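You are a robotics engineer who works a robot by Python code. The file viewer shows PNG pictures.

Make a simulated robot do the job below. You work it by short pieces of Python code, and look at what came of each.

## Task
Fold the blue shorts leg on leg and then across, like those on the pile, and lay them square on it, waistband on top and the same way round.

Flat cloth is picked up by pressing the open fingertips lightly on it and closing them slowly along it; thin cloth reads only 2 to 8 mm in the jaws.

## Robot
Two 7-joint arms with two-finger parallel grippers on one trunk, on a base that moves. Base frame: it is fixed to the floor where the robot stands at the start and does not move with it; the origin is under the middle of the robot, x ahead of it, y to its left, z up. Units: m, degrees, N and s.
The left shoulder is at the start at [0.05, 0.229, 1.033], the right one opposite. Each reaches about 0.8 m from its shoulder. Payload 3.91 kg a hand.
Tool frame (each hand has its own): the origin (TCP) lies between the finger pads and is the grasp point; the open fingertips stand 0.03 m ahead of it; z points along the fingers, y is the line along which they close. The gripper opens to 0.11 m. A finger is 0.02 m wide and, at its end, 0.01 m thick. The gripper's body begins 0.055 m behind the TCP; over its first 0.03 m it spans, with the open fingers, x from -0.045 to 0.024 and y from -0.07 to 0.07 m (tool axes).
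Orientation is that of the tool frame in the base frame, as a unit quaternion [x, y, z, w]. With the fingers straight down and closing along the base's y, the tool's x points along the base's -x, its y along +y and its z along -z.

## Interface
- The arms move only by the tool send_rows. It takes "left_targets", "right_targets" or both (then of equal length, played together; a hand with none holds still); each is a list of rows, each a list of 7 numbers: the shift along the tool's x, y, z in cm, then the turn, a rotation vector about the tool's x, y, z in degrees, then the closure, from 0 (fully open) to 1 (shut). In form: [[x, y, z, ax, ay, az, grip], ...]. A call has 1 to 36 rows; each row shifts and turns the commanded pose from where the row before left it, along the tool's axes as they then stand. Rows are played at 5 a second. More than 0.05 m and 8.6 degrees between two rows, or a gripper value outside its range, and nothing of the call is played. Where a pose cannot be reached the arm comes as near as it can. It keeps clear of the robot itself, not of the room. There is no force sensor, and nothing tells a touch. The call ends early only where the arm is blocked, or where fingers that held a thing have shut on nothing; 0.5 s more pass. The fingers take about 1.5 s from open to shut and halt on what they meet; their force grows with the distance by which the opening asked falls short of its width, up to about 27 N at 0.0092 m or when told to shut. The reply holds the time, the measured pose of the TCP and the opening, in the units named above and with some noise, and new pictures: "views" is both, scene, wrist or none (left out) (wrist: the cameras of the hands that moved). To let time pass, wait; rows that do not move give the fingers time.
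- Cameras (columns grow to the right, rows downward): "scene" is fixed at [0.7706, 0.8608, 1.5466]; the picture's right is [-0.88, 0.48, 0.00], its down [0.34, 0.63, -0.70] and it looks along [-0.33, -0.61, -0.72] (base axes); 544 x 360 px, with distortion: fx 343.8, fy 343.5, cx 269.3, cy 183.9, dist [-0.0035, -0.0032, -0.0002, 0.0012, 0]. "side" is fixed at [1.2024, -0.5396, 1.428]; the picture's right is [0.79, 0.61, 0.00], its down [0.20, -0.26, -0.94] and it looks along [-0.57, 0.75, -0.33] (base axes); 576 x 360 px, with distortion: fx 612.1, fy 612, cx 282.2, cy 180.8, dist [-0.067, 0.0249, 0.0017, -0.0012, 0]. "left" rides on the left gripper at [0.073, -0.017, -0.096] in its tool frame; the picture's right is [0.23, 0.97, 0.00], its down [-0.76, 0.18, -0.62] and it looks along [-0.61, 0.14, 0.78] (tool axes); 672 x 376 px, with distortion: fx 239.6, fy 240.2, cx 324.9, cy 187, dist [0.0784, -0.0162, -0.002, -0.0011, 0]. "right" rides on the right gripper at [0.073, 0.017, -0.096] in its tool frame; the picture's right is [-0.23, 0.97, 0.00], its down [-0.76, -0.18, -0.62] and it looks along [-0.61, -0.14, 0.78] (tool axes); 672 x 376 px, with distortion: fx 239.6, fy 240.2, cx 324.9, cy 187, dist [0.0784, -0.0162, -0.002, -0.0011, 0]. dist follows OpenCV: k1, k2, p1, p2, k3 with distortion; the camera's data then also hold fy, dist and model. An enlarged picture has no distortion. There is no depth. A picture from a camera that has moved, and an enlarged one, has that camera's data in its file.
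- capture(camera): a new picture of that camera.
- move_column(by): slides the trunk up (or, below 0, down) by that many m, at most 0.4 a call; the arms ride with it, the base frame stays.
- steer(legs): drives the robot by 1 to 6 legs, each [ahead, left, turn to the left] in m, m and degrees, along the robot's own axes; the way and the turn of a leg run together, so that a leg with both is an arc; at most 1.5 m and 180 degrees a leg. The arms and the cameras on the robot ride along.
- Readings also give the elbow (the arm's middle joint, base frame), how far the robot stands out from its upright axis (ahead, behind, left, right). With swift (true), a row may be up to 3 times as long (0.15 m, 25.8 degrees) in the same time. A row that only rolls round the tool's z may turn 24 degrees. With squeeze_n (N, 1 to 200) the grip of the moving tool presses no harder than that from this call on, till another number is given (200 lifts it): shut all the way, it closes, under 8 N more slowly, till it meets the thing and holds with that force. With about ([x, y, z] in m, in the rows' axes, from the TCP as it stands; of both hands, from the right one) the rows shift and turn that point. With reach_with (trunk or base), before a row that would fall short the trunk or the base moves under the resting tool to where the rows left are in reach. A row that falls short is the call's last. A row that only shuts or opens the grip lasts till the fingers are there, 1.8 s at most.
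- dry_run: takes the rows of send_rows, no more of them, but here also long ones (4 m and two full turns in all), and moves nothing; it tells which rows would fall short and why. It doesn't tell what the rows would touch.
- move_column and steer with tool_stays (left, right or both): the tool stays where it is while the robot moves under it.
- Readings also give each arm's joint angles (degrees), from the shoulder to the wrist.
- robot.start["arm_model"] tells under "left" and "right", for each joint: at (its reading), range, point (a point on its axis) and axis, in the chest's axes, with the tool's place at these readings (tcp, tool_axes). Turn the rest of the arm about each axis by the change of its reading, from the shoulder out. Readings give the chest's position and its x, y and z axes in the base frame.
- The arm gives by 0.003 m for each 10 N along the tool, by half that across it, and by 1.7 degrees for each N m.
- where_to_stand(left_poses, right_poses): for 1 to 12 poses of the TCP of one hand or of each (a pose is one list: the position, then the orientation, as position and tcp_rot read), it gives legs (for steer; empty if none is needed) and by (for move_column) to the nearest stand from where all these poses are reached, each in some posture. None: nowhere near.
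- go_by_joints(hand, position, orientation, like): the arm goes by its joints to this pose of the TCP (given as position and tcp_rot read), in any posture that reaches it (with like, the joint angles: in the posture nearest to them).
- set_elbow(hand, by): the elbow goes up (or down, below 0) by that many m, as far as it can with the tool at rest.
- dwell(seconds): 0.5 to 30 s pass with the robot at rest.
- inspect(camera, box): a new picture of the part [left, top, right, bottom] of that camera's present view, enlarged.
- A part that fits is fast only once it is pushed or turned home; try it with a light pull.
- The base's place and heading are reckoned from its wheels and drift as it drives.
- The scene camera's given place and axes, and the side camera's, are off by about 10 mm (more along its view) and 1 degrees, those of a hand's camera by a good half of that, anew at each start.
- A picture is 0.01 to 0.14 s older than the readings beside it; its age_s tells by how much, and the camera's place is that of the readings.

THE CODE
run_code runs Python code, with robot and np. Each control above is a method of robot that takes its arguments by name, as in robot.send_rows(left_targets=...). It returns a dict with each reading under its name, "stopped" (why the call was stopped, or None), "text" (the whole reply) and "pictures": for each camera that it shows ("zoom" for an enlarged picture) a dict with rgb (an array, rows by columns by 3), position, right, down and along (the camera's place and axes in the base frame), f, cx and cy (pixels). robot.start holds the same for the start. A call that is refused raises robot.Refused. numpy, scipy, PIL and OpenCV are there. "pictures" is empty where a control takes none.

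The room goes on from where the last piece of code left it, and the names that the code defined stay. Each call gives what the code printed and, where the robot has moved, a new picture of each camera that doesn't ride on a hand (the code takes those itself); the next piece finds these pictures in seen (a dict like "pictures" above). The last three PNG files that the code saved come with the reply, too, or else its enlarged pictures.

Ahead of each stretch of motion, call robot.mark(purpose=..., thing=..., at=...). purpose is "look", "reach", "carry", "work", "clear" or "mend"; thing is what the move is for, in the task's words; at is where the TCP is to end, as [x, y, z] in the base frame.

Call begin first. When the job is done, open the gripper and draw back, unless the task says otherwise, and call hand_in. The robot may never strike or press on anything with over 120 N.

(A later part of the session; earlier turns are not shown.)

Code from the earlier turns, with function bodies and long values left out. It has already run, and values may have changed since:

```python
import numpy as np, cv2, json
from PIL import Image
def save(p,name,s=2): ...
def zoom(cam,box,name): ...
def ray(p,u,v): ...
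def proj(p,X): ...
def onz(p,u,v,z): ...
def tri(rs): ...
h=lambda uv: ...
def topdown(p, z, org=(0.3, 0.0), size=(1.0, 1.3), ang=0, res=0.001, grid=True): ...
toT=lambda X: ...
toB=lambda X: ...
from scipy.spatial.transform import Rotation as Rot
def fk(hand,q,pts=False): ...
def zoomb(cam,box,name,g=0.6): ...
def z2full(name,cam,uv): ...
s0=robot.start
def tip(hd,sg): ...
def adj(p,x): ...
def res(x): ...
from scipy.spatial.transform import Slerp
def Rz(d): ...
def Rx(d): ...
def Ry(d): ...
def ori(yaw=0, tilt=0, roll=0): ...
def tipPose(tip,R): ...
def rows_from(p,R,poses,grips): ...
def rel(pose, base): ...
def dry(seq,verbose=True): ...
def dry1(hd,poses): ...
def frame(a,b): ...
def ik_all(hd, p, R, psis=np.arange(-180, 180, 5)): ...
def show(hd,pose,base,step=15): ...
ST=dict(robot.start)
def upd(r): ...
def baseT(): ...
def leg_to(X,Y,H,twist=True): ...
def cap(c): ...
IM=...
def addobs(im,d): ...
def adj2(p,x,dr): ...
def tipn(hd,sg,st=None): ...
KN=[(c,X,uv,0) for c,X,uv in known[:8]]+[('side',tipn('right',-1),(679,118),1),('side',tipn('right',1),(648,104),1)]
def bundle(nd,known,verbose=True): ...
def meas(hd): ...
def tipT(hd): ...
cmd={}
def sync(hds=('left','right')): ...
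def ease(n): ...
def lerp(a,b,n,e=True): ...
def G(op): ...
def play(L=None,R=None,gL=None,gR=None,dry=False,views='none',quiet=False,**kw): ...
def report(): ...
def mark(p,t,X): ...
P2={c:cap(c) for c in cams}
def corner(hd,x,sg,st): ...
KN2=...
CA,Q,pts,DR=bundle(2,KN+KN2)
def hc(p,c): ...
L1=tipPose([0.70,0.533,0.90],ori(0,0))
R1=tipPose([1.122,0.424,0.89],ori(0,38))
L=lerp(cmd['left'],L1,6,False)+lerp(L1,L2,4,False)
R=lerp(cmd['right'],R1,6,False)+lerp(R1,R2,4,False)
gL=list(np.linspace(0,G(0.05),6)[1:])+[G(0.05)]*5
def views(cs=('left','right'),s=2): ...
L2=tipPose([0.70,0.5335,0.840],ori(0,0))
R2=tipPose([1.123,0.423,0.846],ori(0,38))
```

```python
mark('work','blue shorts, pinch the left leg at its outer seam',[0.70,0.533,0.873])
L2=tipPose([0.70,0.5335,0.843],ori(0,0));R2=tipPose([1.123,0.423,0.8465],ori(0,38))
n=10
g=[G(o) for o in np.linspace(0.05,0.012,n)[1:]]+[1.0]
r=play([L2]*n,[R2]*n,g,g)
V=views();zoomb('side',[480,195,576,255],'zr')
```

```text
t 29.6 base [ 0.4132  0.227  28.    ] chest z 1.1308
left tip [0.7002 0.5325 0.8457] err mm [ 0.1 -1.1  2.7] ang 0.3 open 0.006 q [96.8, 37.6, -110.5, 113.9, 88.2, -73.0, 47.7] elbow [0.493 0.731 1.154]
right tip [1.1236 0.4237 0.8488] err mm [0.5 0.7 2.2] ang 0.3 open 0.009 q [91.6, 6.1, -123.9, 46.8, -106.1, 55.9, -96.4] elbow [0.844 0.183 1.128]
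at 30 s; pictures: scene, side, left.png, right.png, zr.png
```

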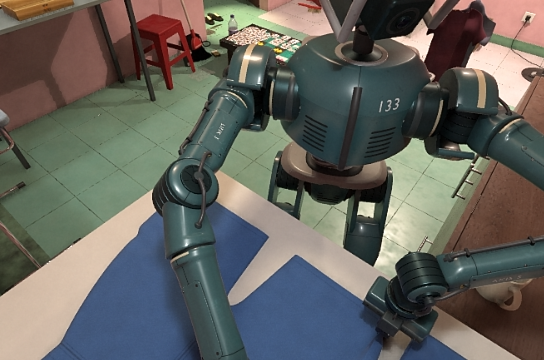

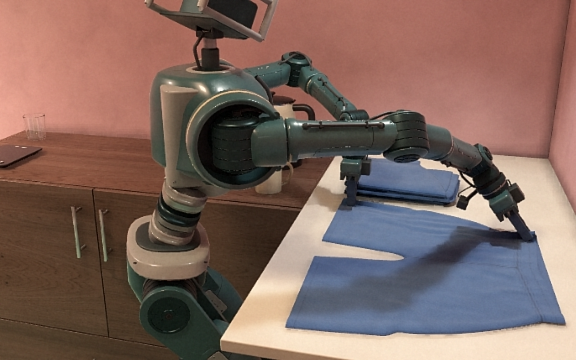

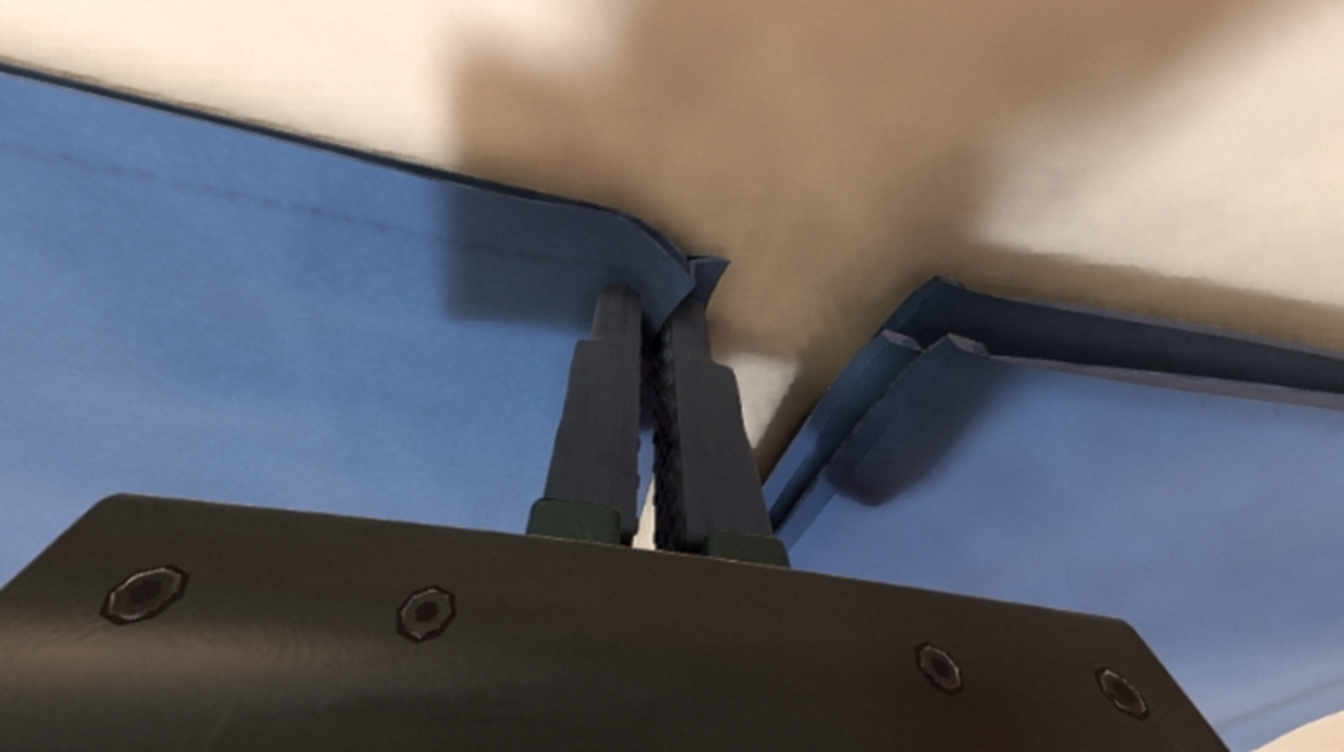

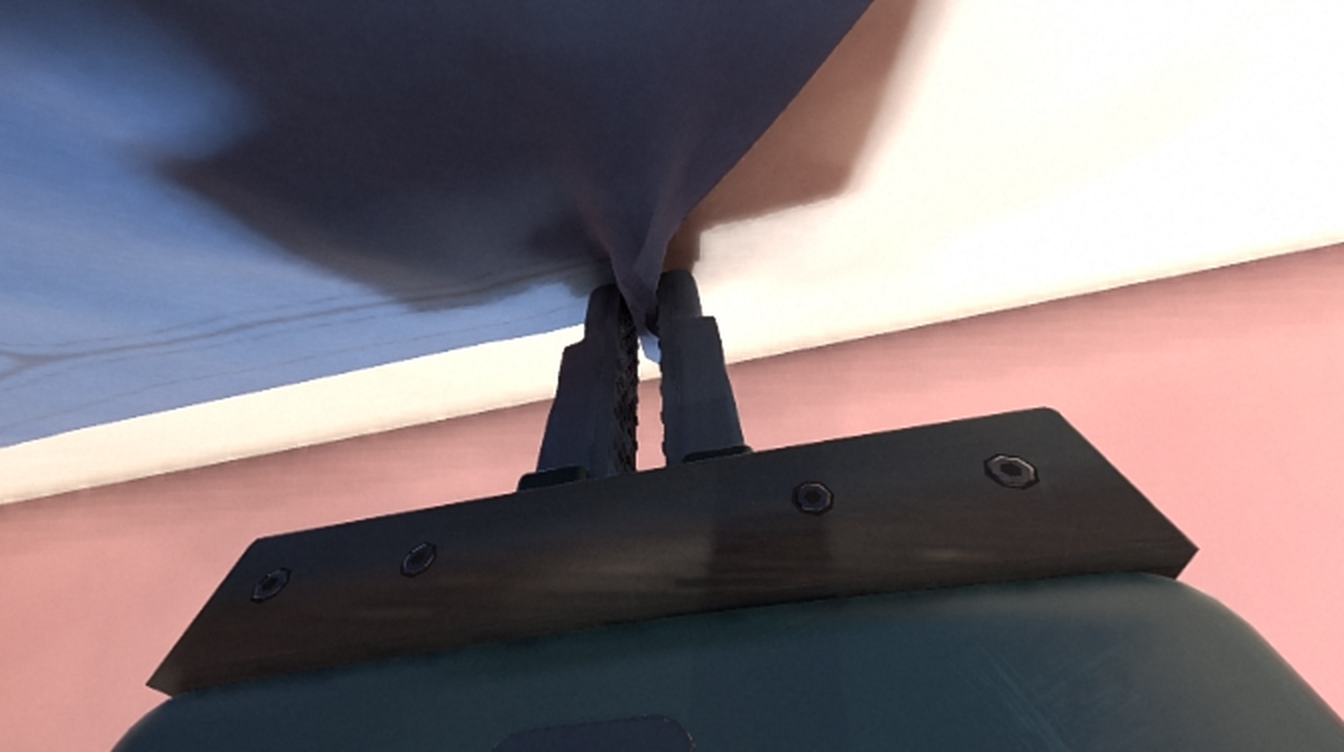

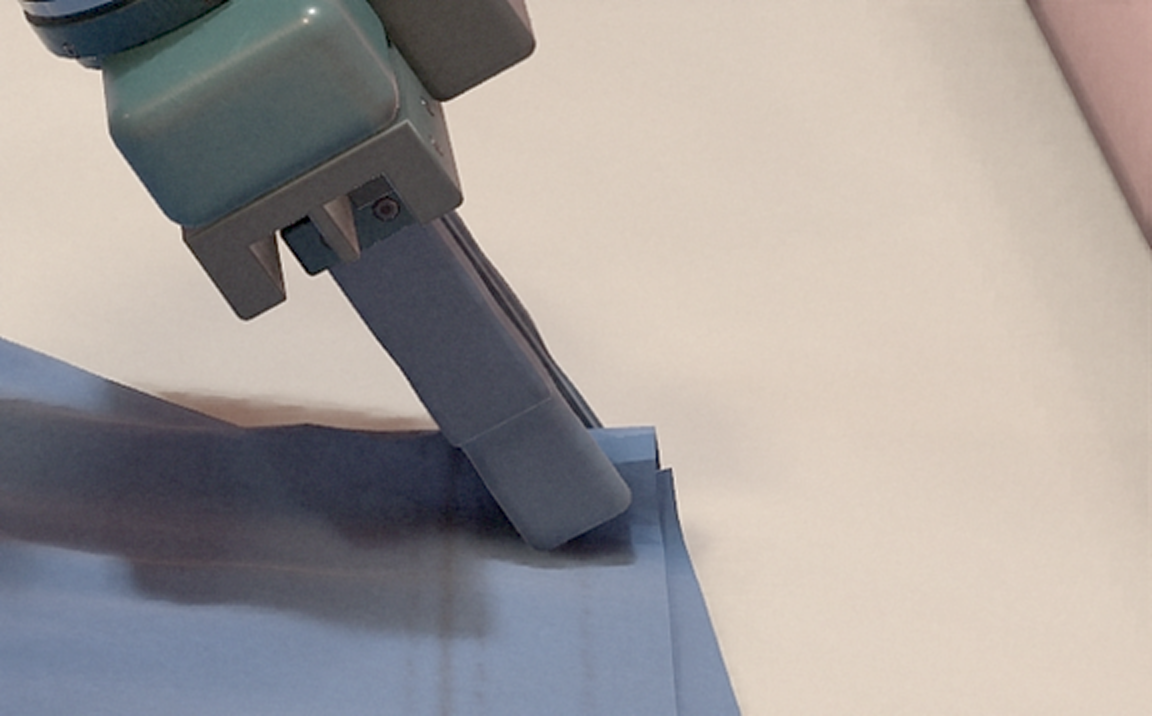

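```python
def drifted(p,dr):
    # express a calibrated fixed camera in the odometry frame that has drift dr
    q=dict(p);Rd=Rz(-np.degrees(dr[2]));c=np.array([0.3,0.3,0])
    q['position']=Rd@(p['position']-c-[dr[0],dr[1],0])+c
    for k in['right','down','along']:q[k]=Rd@p[k]
    return q
dr=DR[1].copy()
def fixedcam(c,p=None):return drifted(hc(p if p is not None else cap(c),c),dr)
for c in['side','scene']:
    Image.fromarray(topdown(fixedcam(c),0.846,org=(0.55,-0.2),size=(0.7,0.9),ang=22)).save('td_%s.png'%c)
```

```text
at 30 s; pictures: td_side.png, td_scene.png
```

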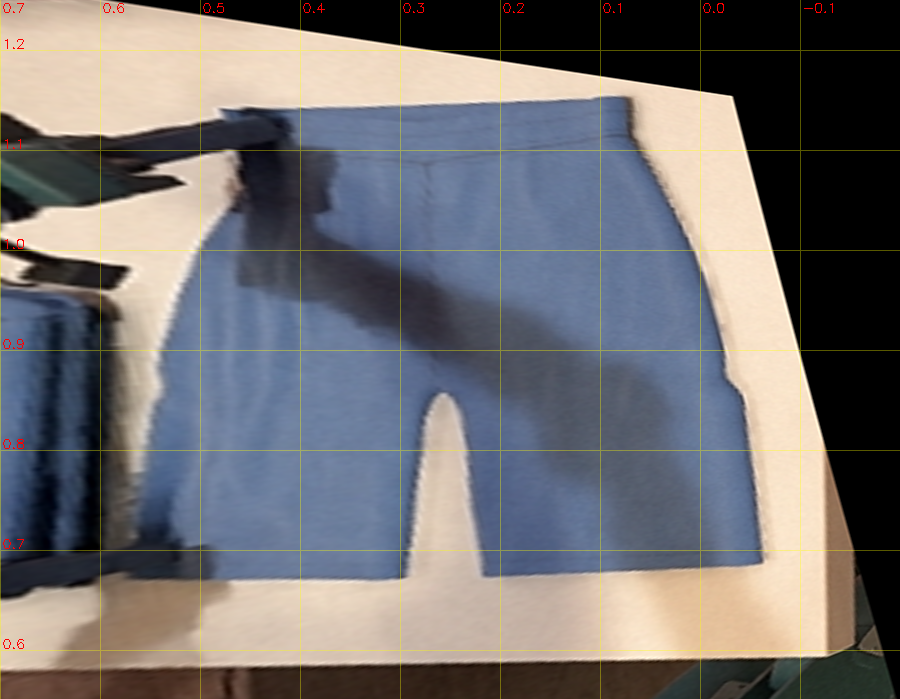

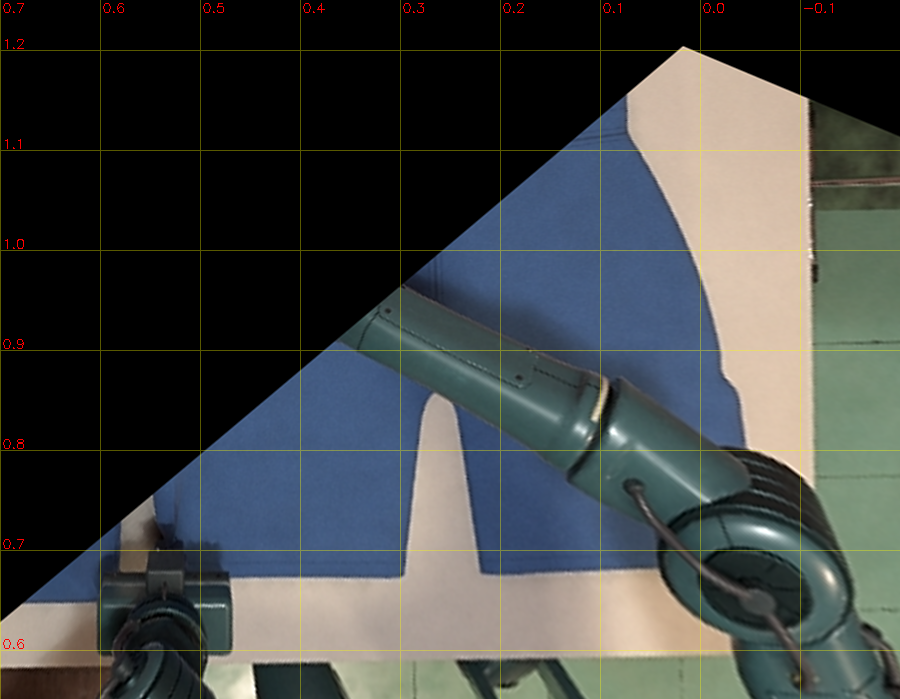

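```python
from scipy.interpolate import PchipInterpolator,CubicSpline
def spline(keys,n,e=True):
    # keys: list of poses; smooth path of the fingertip through them, equal knot times
    tips=np.array([p+0.03*R[:,2] for p,R in keys]);k=np.arange(len(keys))
    cs=PchipInterpolator(k,tips);sl=Slerp(k,Rot.from_matrix([R for p,R in keys]))
    ts=(ease(n) if e else np.arange(1,n+1)/n)*(len(keys)-1)
    return [tipPose(cs(t),sl(min(t,k[-1])).as_matrix()) for t in ts]
z0=0.845
LA=spline([cmd['left'],tipPose([0.702,0.515,z0+0.07],ori()),tipPose([0.708,0.465,z0+0.16],ori()),tipPose([0.715,0.375,z0+0.23],ori())],15)
RA=spline([cmd['right'],tipPose([1.123,0.415,z0+0.03],ori(0,38)),tipPose([1.123,0.402,z0+0.062],ori(0,38)),tipPose([1.123,0.385,z0+0.088],ori(0,38))],15)
sh=np.array([0,0.225,0])
LC=[tipPose(np.array(t)+sh,ori(0,0,rl)) for t,rl in [([0.715,0.08,z0+0.185],0),([0.713,0.025,z0+0.11],5),([0.712,0.0,z0+0.015],10)]]
RC=[tipPose(np.array(t)+sh,ori(0,38,rl)) for t,rl in [([1.125,0.145,z0+0.07],5),([1.13,0.132,z0+0.045],12),([1.132,0.126,z0+0.018],20)]]
print(play(LA+LC,RA+RC,dry=True))
```

```text
every row is in reach
at 30 s; pictures: scene, side
```

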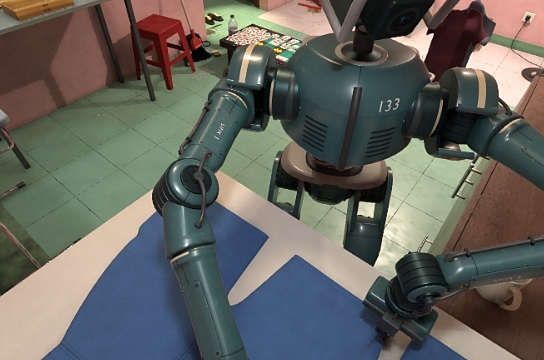

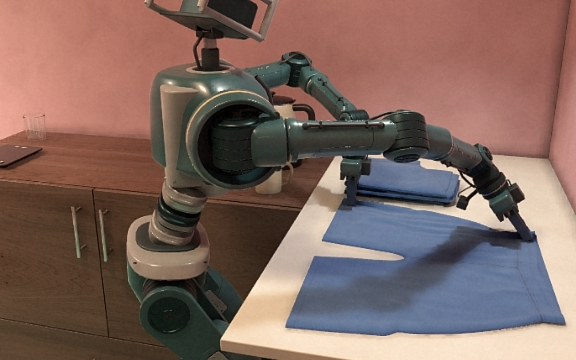

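```python
mark('work','blue shorts, fold leg on leg',[0.712,0.0,0.89])
r=play(LA,RA)
V=views(('left','right','side'))
```

```text
t 33.1 base [ 0.4132  0.227  28.    ] chest z 1.1323
left tip [0.7154 0.3741 1.075 ] err mm [ 0.5 -0.9  0. ] ang 0.4 open 0.0048 q [119.2, 13.7, -89.6, 103.0, 119.5, -90.7, 61.3] elbow [0.559 0.63  1.282]
right tip [1.1238 0.3855 0.9332] err mm [0.8 0.5 0.2] ang 0.2 open 0.0088 q [103.5, 16.2, -122.4, 62.9, -104.6, 61.5, -96.7] elbow [0.858 0.129 1.192]
at 34 s; pictures: scene, side, left.png, right.png, side.png
```

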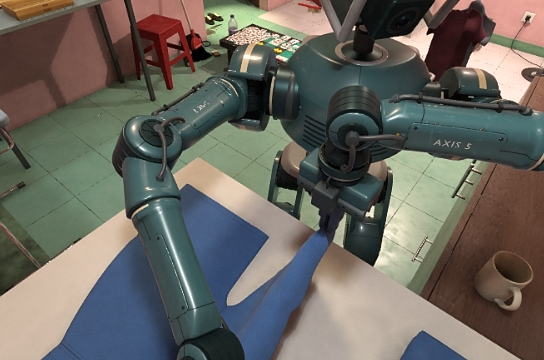

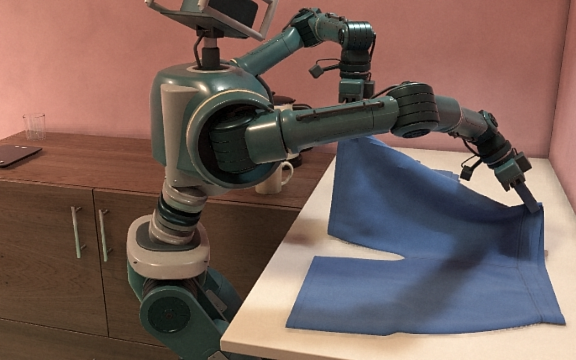

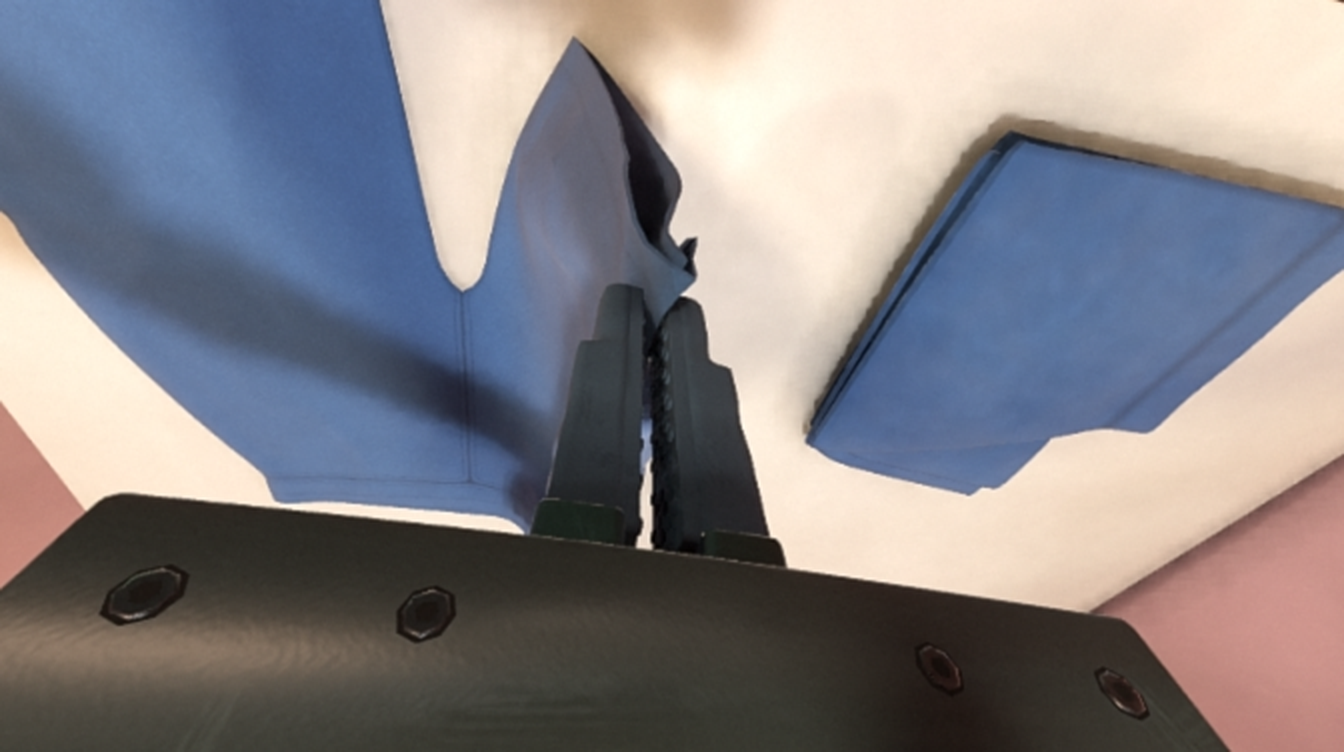

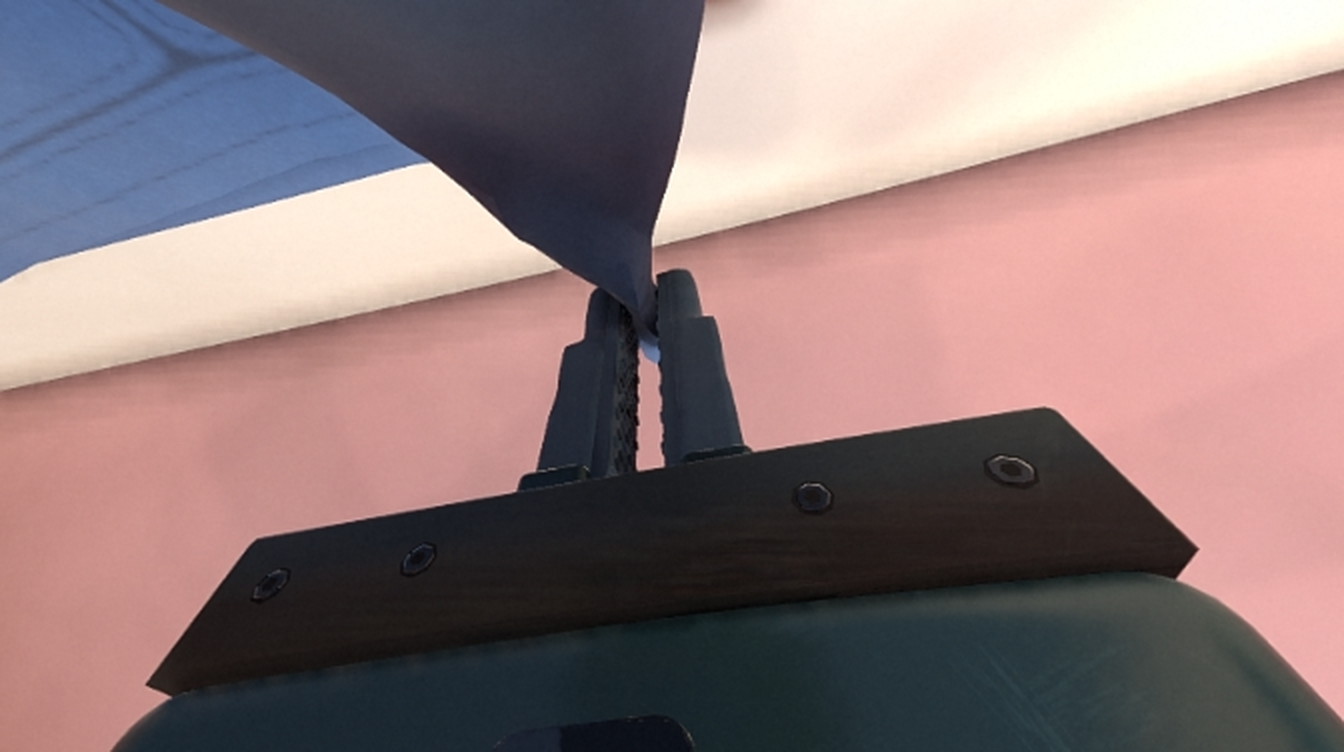

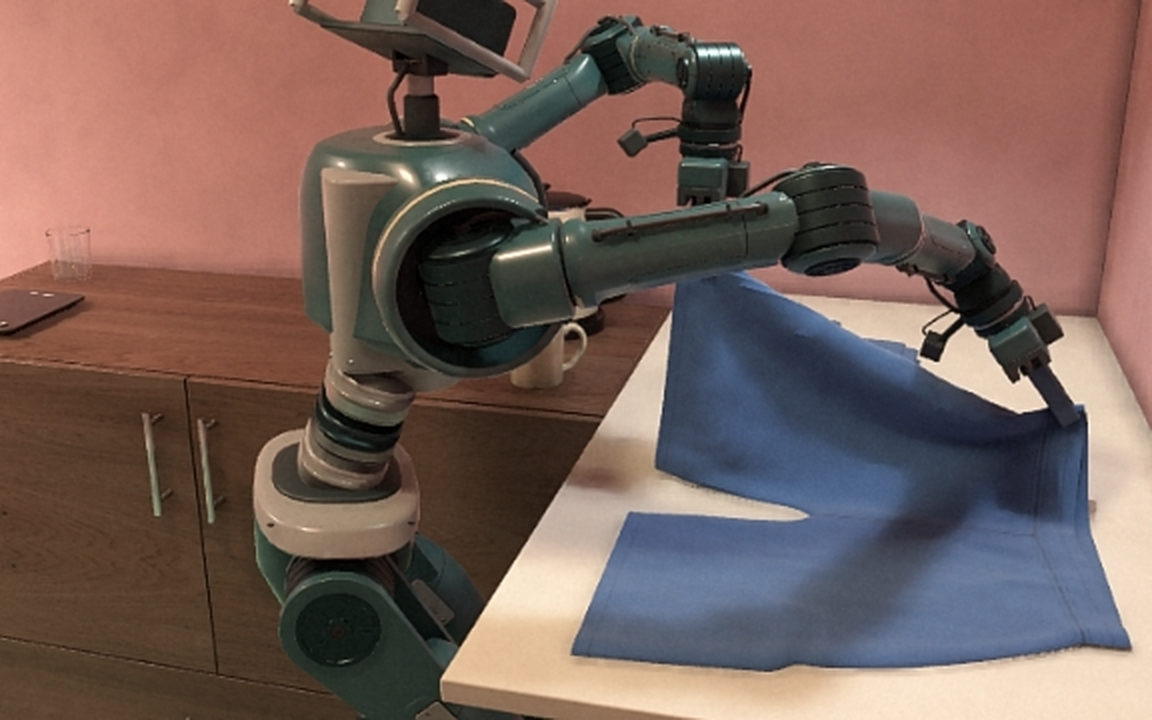

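```python
b=baseT()
lg=leg_to(b[0]-0.002,b[1]-0.225,b[2]);print(lg)
r=upd(robot.steer(legs=[lg]));print(r['stopped']);sync();report()
V=views(('left','right','side'))
```

```text
[-0.10739699681254329, -0.1977242652676868, 0.0]
None
t 36.1 base [ 0.4078  0.0043 27.6   ] chest z 1.1322
left tip [0.7127 0.1489 1.0745] err mm [0. 0. 0.] ang 0.0 open 0.0048 q [119.2, 13.8, -89.7, 103.1, 119.5, -90.7, 61.3] elbow [0.556 0.405 1.281]
right tip [1.1205 0.1581 0.9332] err mm [0. 0. 0.] ang 0.0 open 0.0088 q [103.5, 16.1, -122.4, 62.9, -104.6, 61.5, -96.7] elbow [ 0.854 -0.098  1.192]
at 37 s; pictures: scene, side, left.png, right.png, side.png
```

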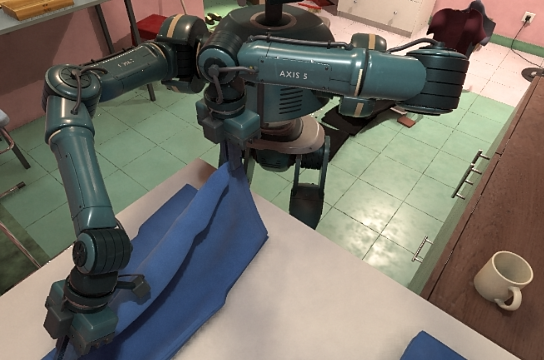

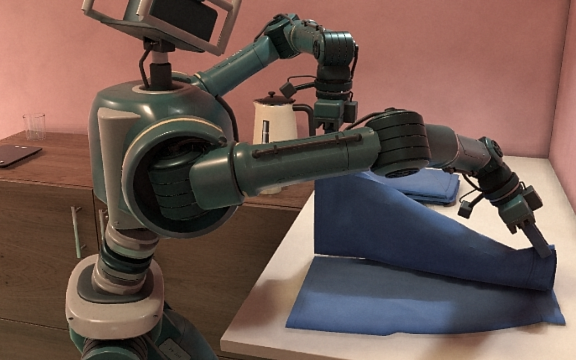

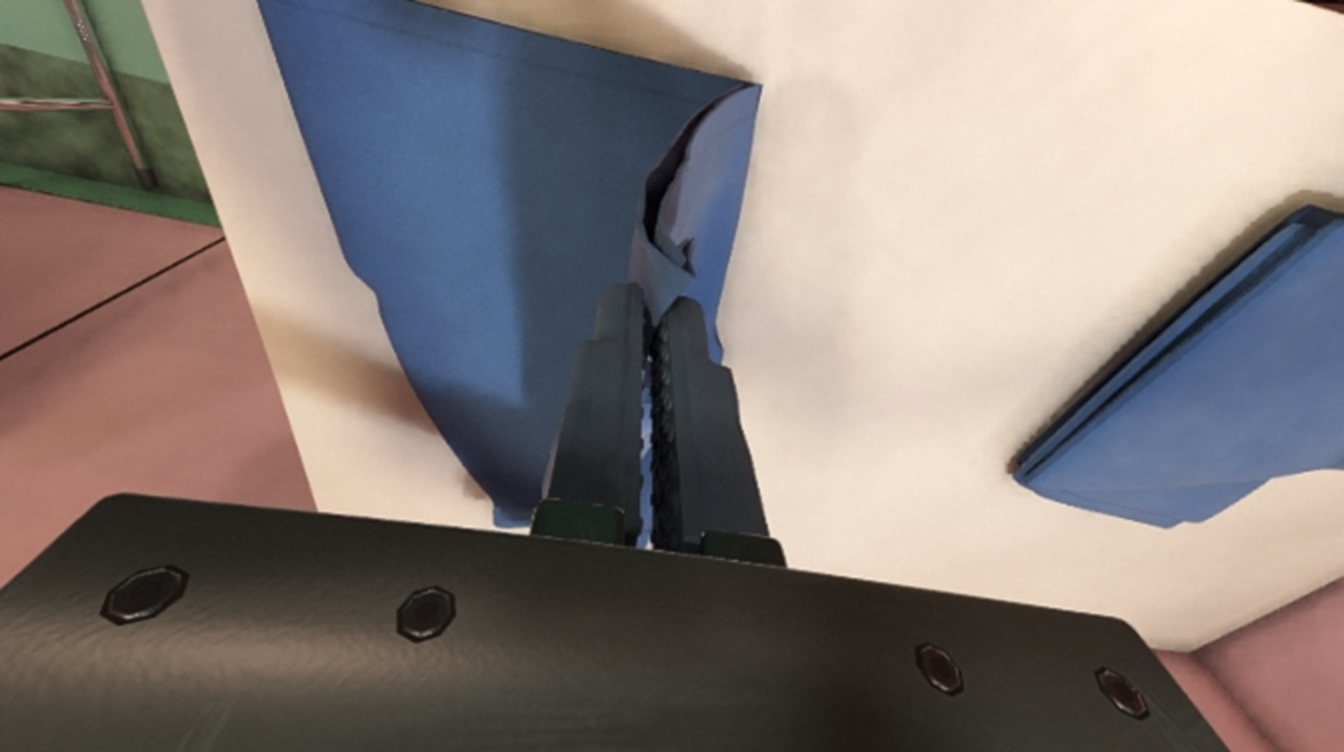

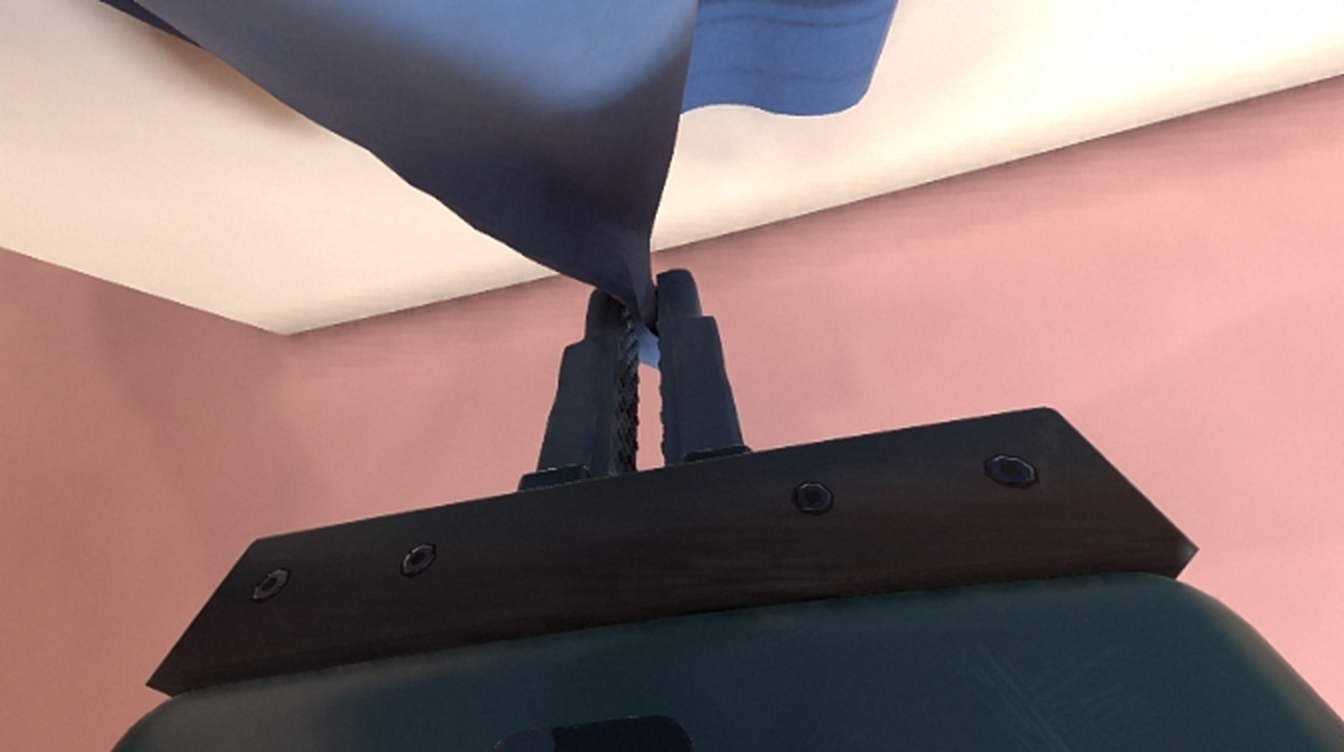

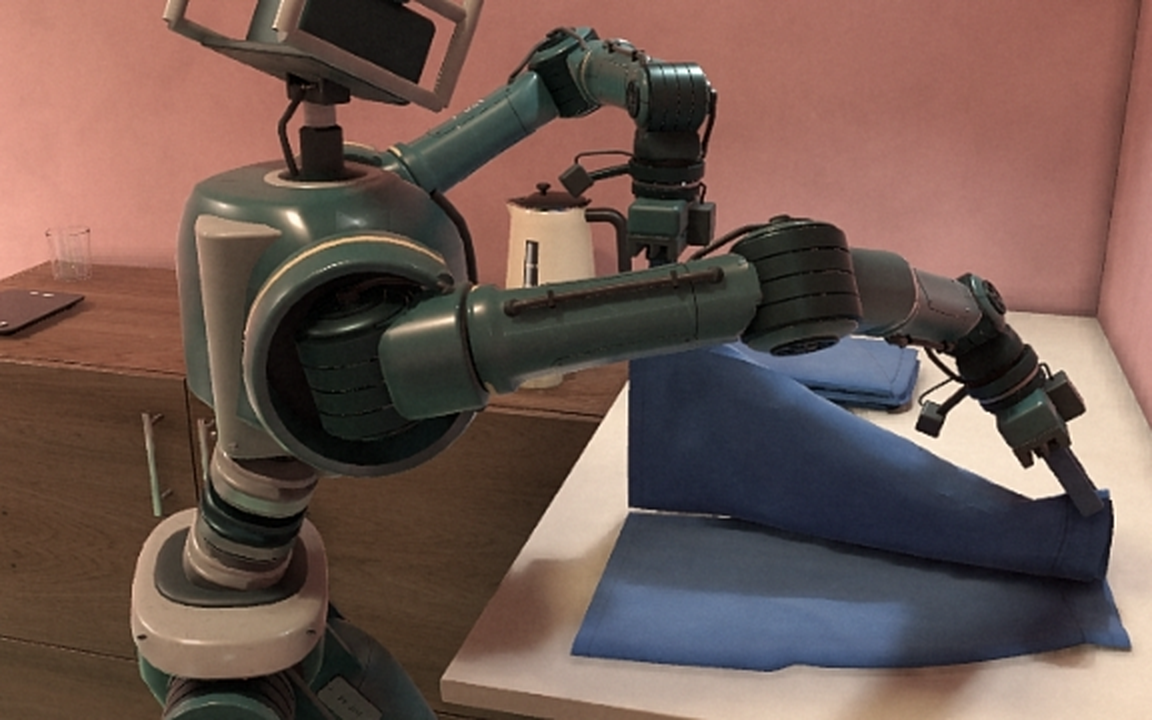

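```python
ps=fixedcam('side',V['side']);pl=hc(V['left'],'left')
X=tipn('right',-1);print('right tip proj',(proj(ps,X)[0]+.5)*2-.5,'seen ~(1092,512)')
for nm,uv in [('B',(761,85)),('notch',(376,294)),('F',(494,526)),('pile far corner',(1170,527))]:
    print(nm,toT(onz(pl,*h(uv),0.847 if nm[0]!='p' else 0.873)))
print('Ph2 in odo2',toT(pts['Ph2']-[dr[0],dr[1],0]))
for nm,uv in [('A',(571,655)),('B',(629,512)),('F',(1130,649)),('notch',(795,664))]:print(nm,toT(onz(ps,*h(uv),0.846)))
Image.fromarray(topdown(pl,0.846,org=(0.55,-0.2),size=(0.7,0.9),ang=22)).save('a.png')
```

```text
right tip proj [1095.3863  515.2332] seen ~(1092,512)
B [0.6726 0.2078 0.847 ]
notch [ 0.8722 -0.0325  0.847 ]
F [1.157  0.0657 0.847 ]
pile far corner [0.9512 0.7417 0.873 ]
Ph2 in odo2 [0.965  0.7653 0.8734]
A [ 0.6881 -0.0626  0.846 ]
B [0.6742 0.2162 0.846 ]
F [1.1525 0.0719 0.846 ]
notch [ 0.8734 -0.0257  0.846 ]
at 37 s; pictures: a.png
```

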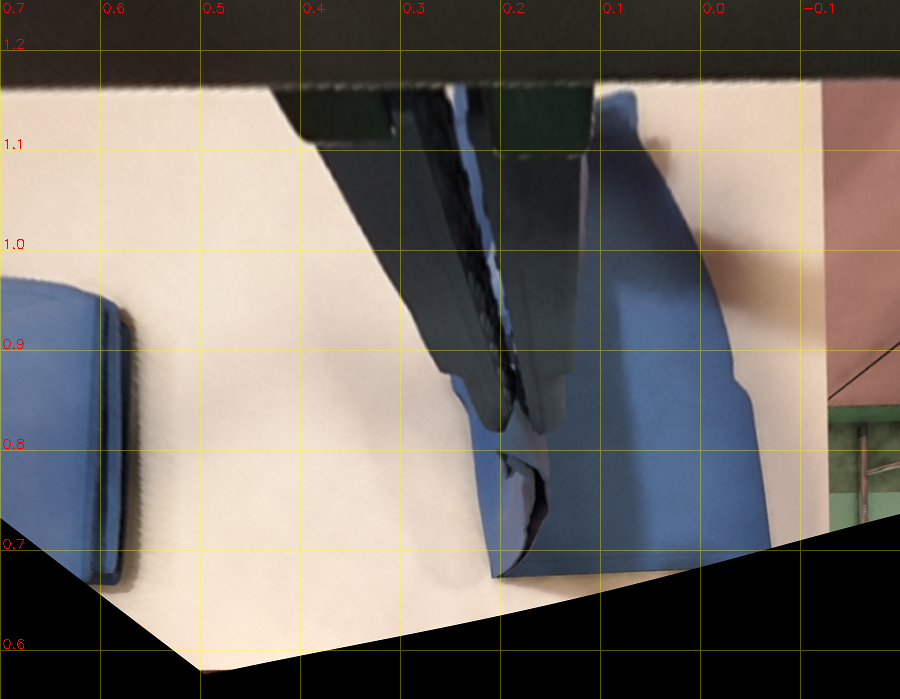

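```python
mark('work','blue shorts, fold leg on leg',[0.711,-0.018,0.89])
LC=spline([cmd['left'],tipPose([0.713,0.075,z0+0.185],ori(0,0,0)),tipPose([0.712,0.015,z0+0.105],ori(0,0,4)),tipPose([0.711,-0.013,z0+0.016],ori(0,0,8))],16)
RC=spline([cmd['right'],tipPose([1.125,0.142,z0+0.072],ori(0,38,8)),tipPose([1.13,0.127,z0+0.05],ori(0,38,17)),tipPose([1.133,0.118,z0+0.026],ori(0,38,25))],16)
t=play(LC,RC,dry=True);print(t)
if t.startswith('every'):
    r=play(LC,RC)
    V=views(('left','right','side'))
```

```text
every row is in reach
t 40.5 base [ 0.4078  0.004  27.6   ] chest z 1.1325
left tip [ 0.711  -0.0139  0.8623] err mm [-0.1 -0.6  1.3] ang 0.5 open 0.005 q [100.4, -23.1, -105.7, 89.9, 98.9, -78.0, 82.5] elbow [0.653 0.236 1.177]
right tip [1.1325 0.1172 0.8711] err mm [-0.4 -1.   0.1] ang 0.4 open 0.0084 q [96.4, 35.3, -120.9, 77.4, -123.8, 35.8, -74.7] elbow [ 0.867 -0.198  1.151]
at 41 s; pictures: scene, side, left.png, right.png, side.png
```

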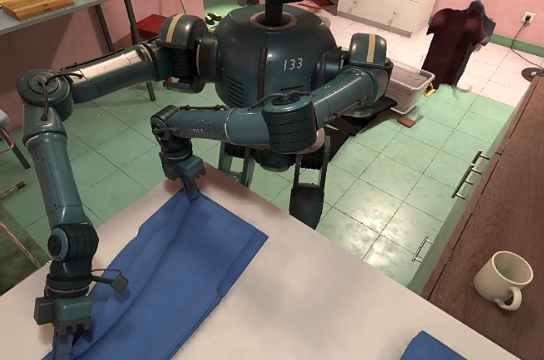

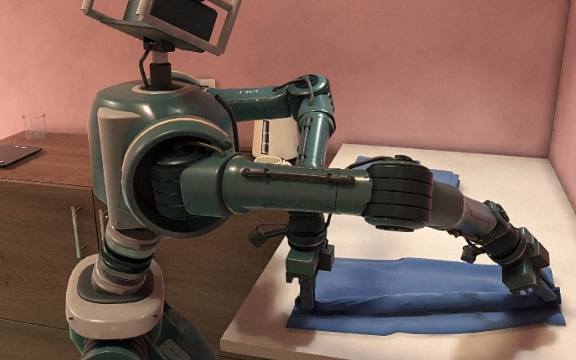

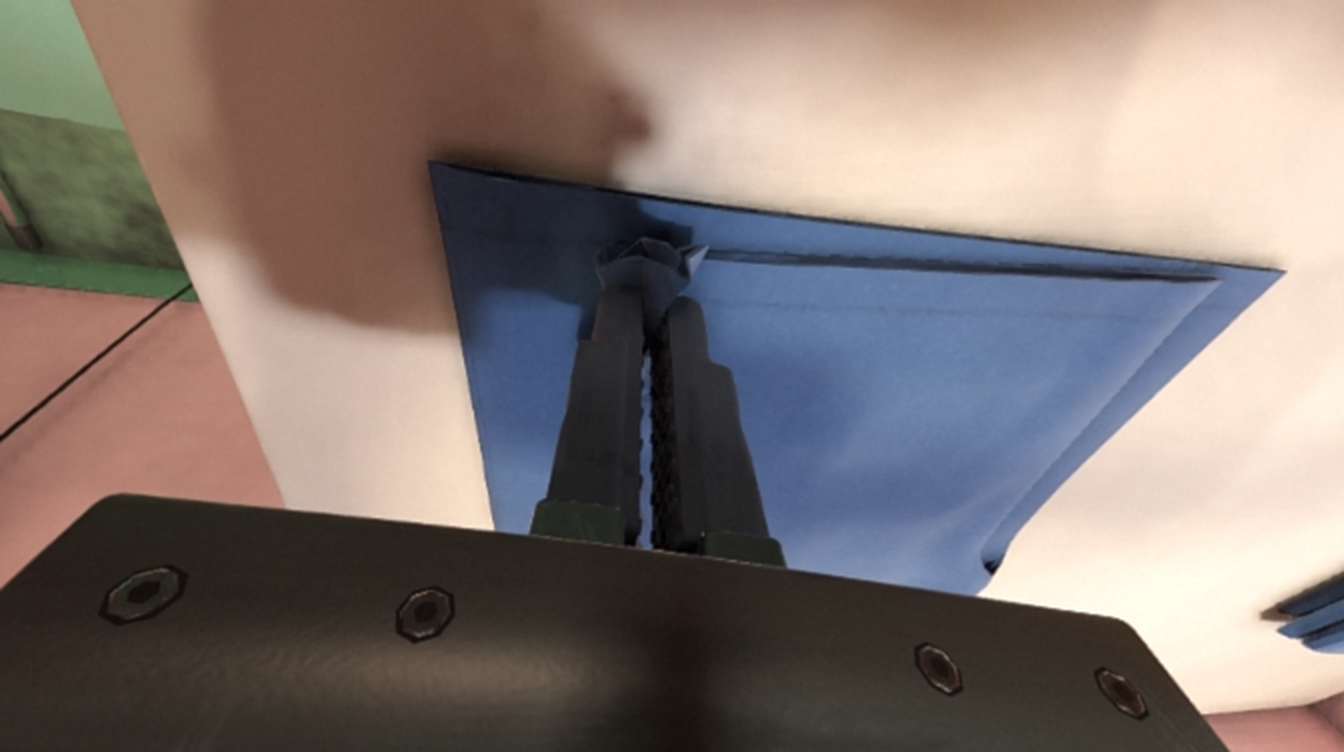

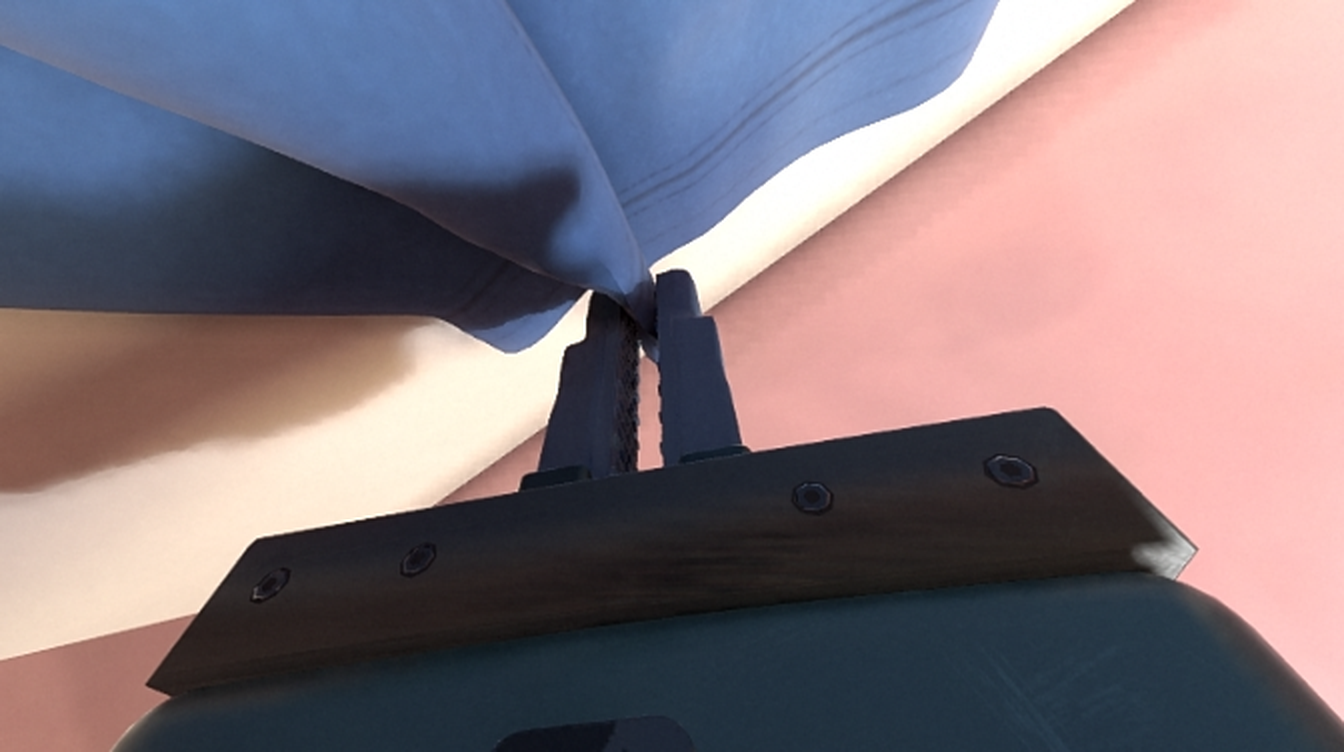

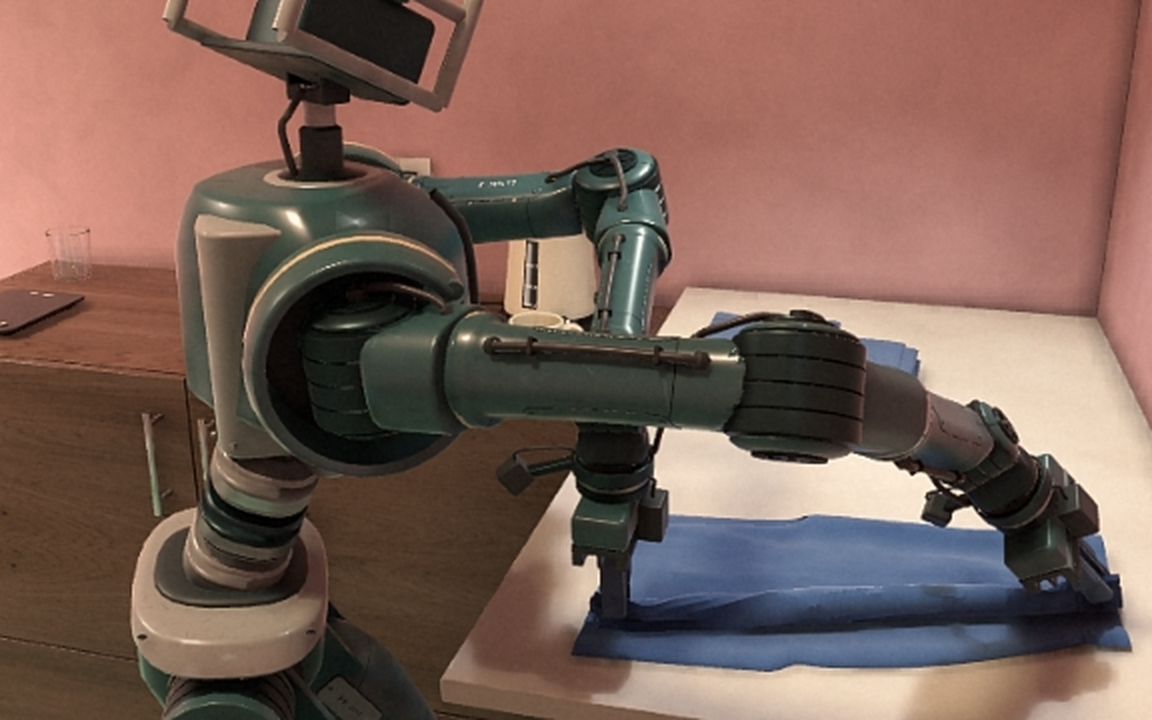

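```python
zoomb('side',[275,245,435,345],'z1');zoomb('side',[416,245,576,345],'z2');zoomb('scene',[30,170,290,360],'z3')
```

```text
at 41 s; pictures: z1.png, z2.png, z3.png
```

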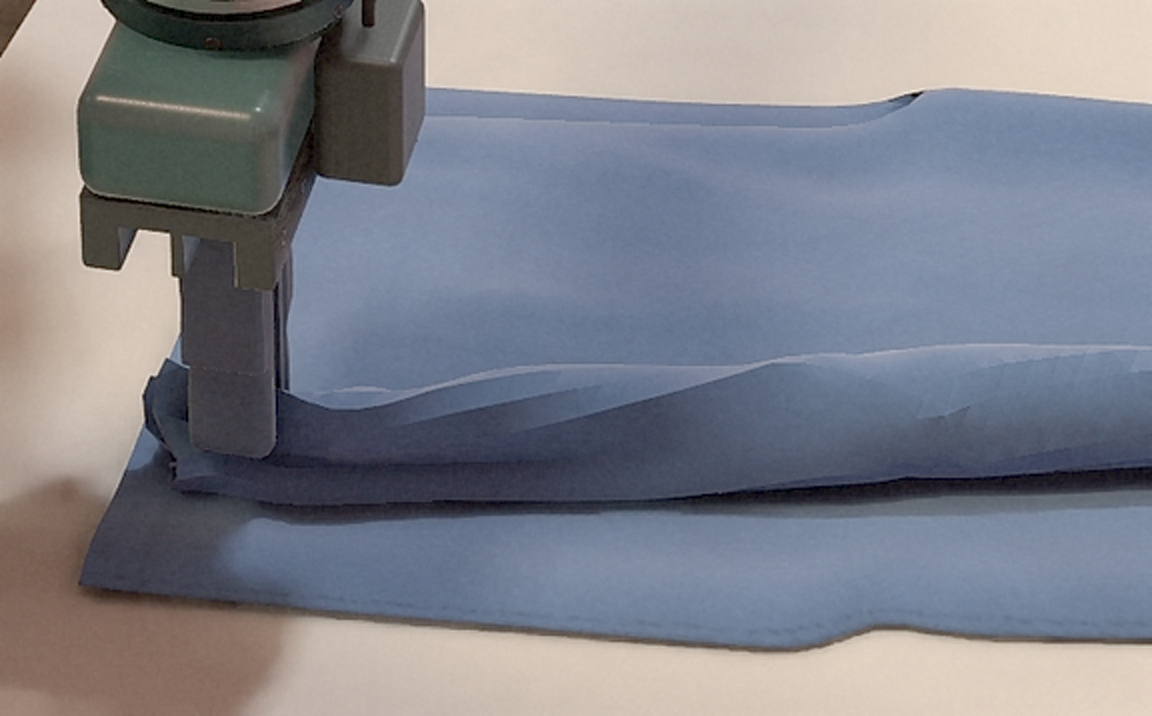

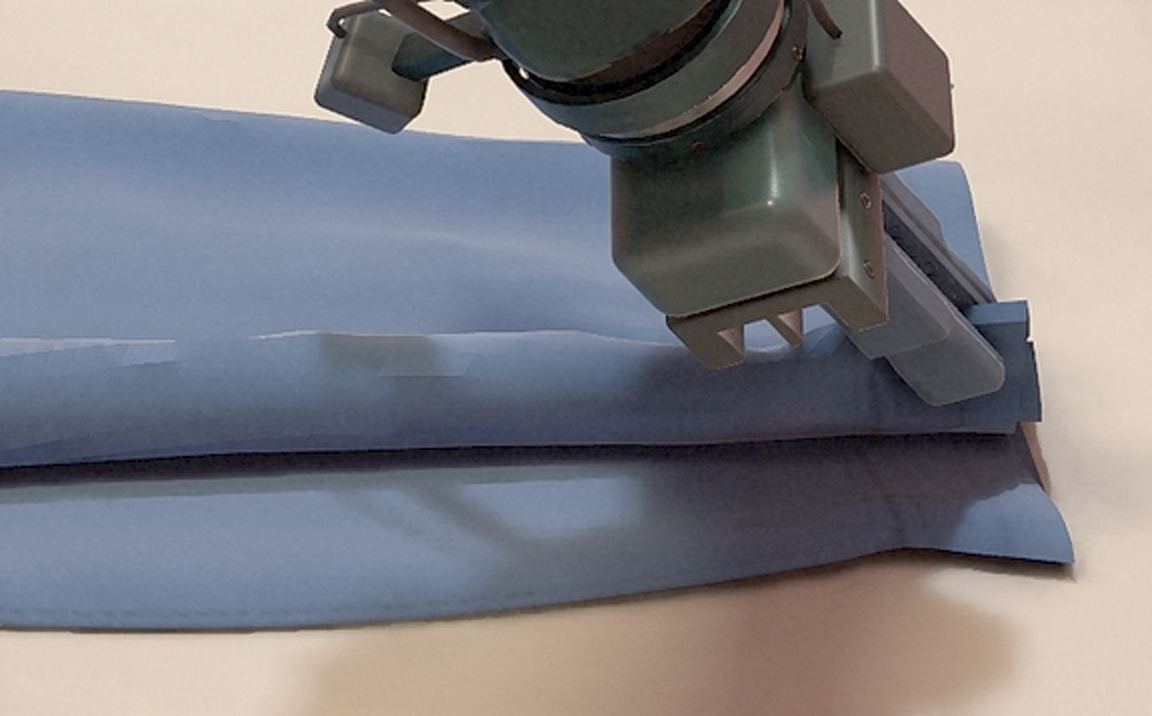

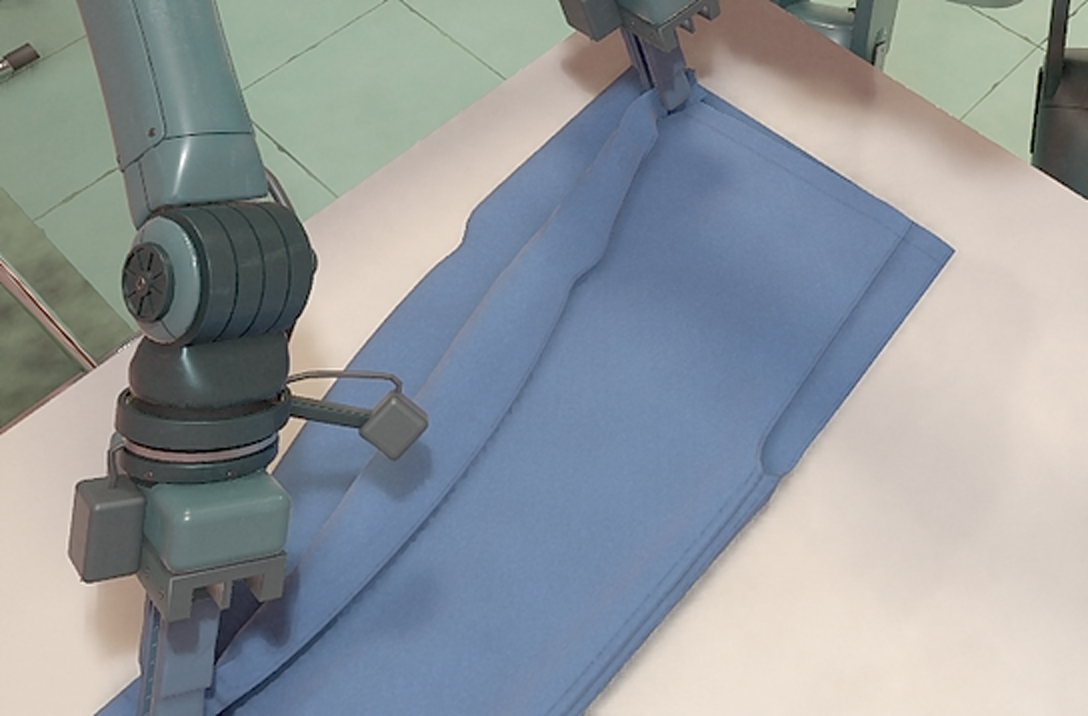

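```python
Image.fromarray(topdown(fixedcam('scene'),0.85,org=(0.6,-0.15),size=(0.6,0.5),ang=22,res=0.0007)).save('a.png')
Image.fromarray(topdown(hc(V['left'],'left'),0.85,org=(0.6,-0.15),size=(0.4,0.5),ang=22,res=0.0007)).save('b.png')
Image.fromarray(topdown(hc(V['right'],'right'),0.855,org=(0.95,-0.05),size=(0.3,0.4),ang=22,res=0.0007)).save('c.png')
```

```text
at 41 s; pictures: a.png, b.png, c.png
```

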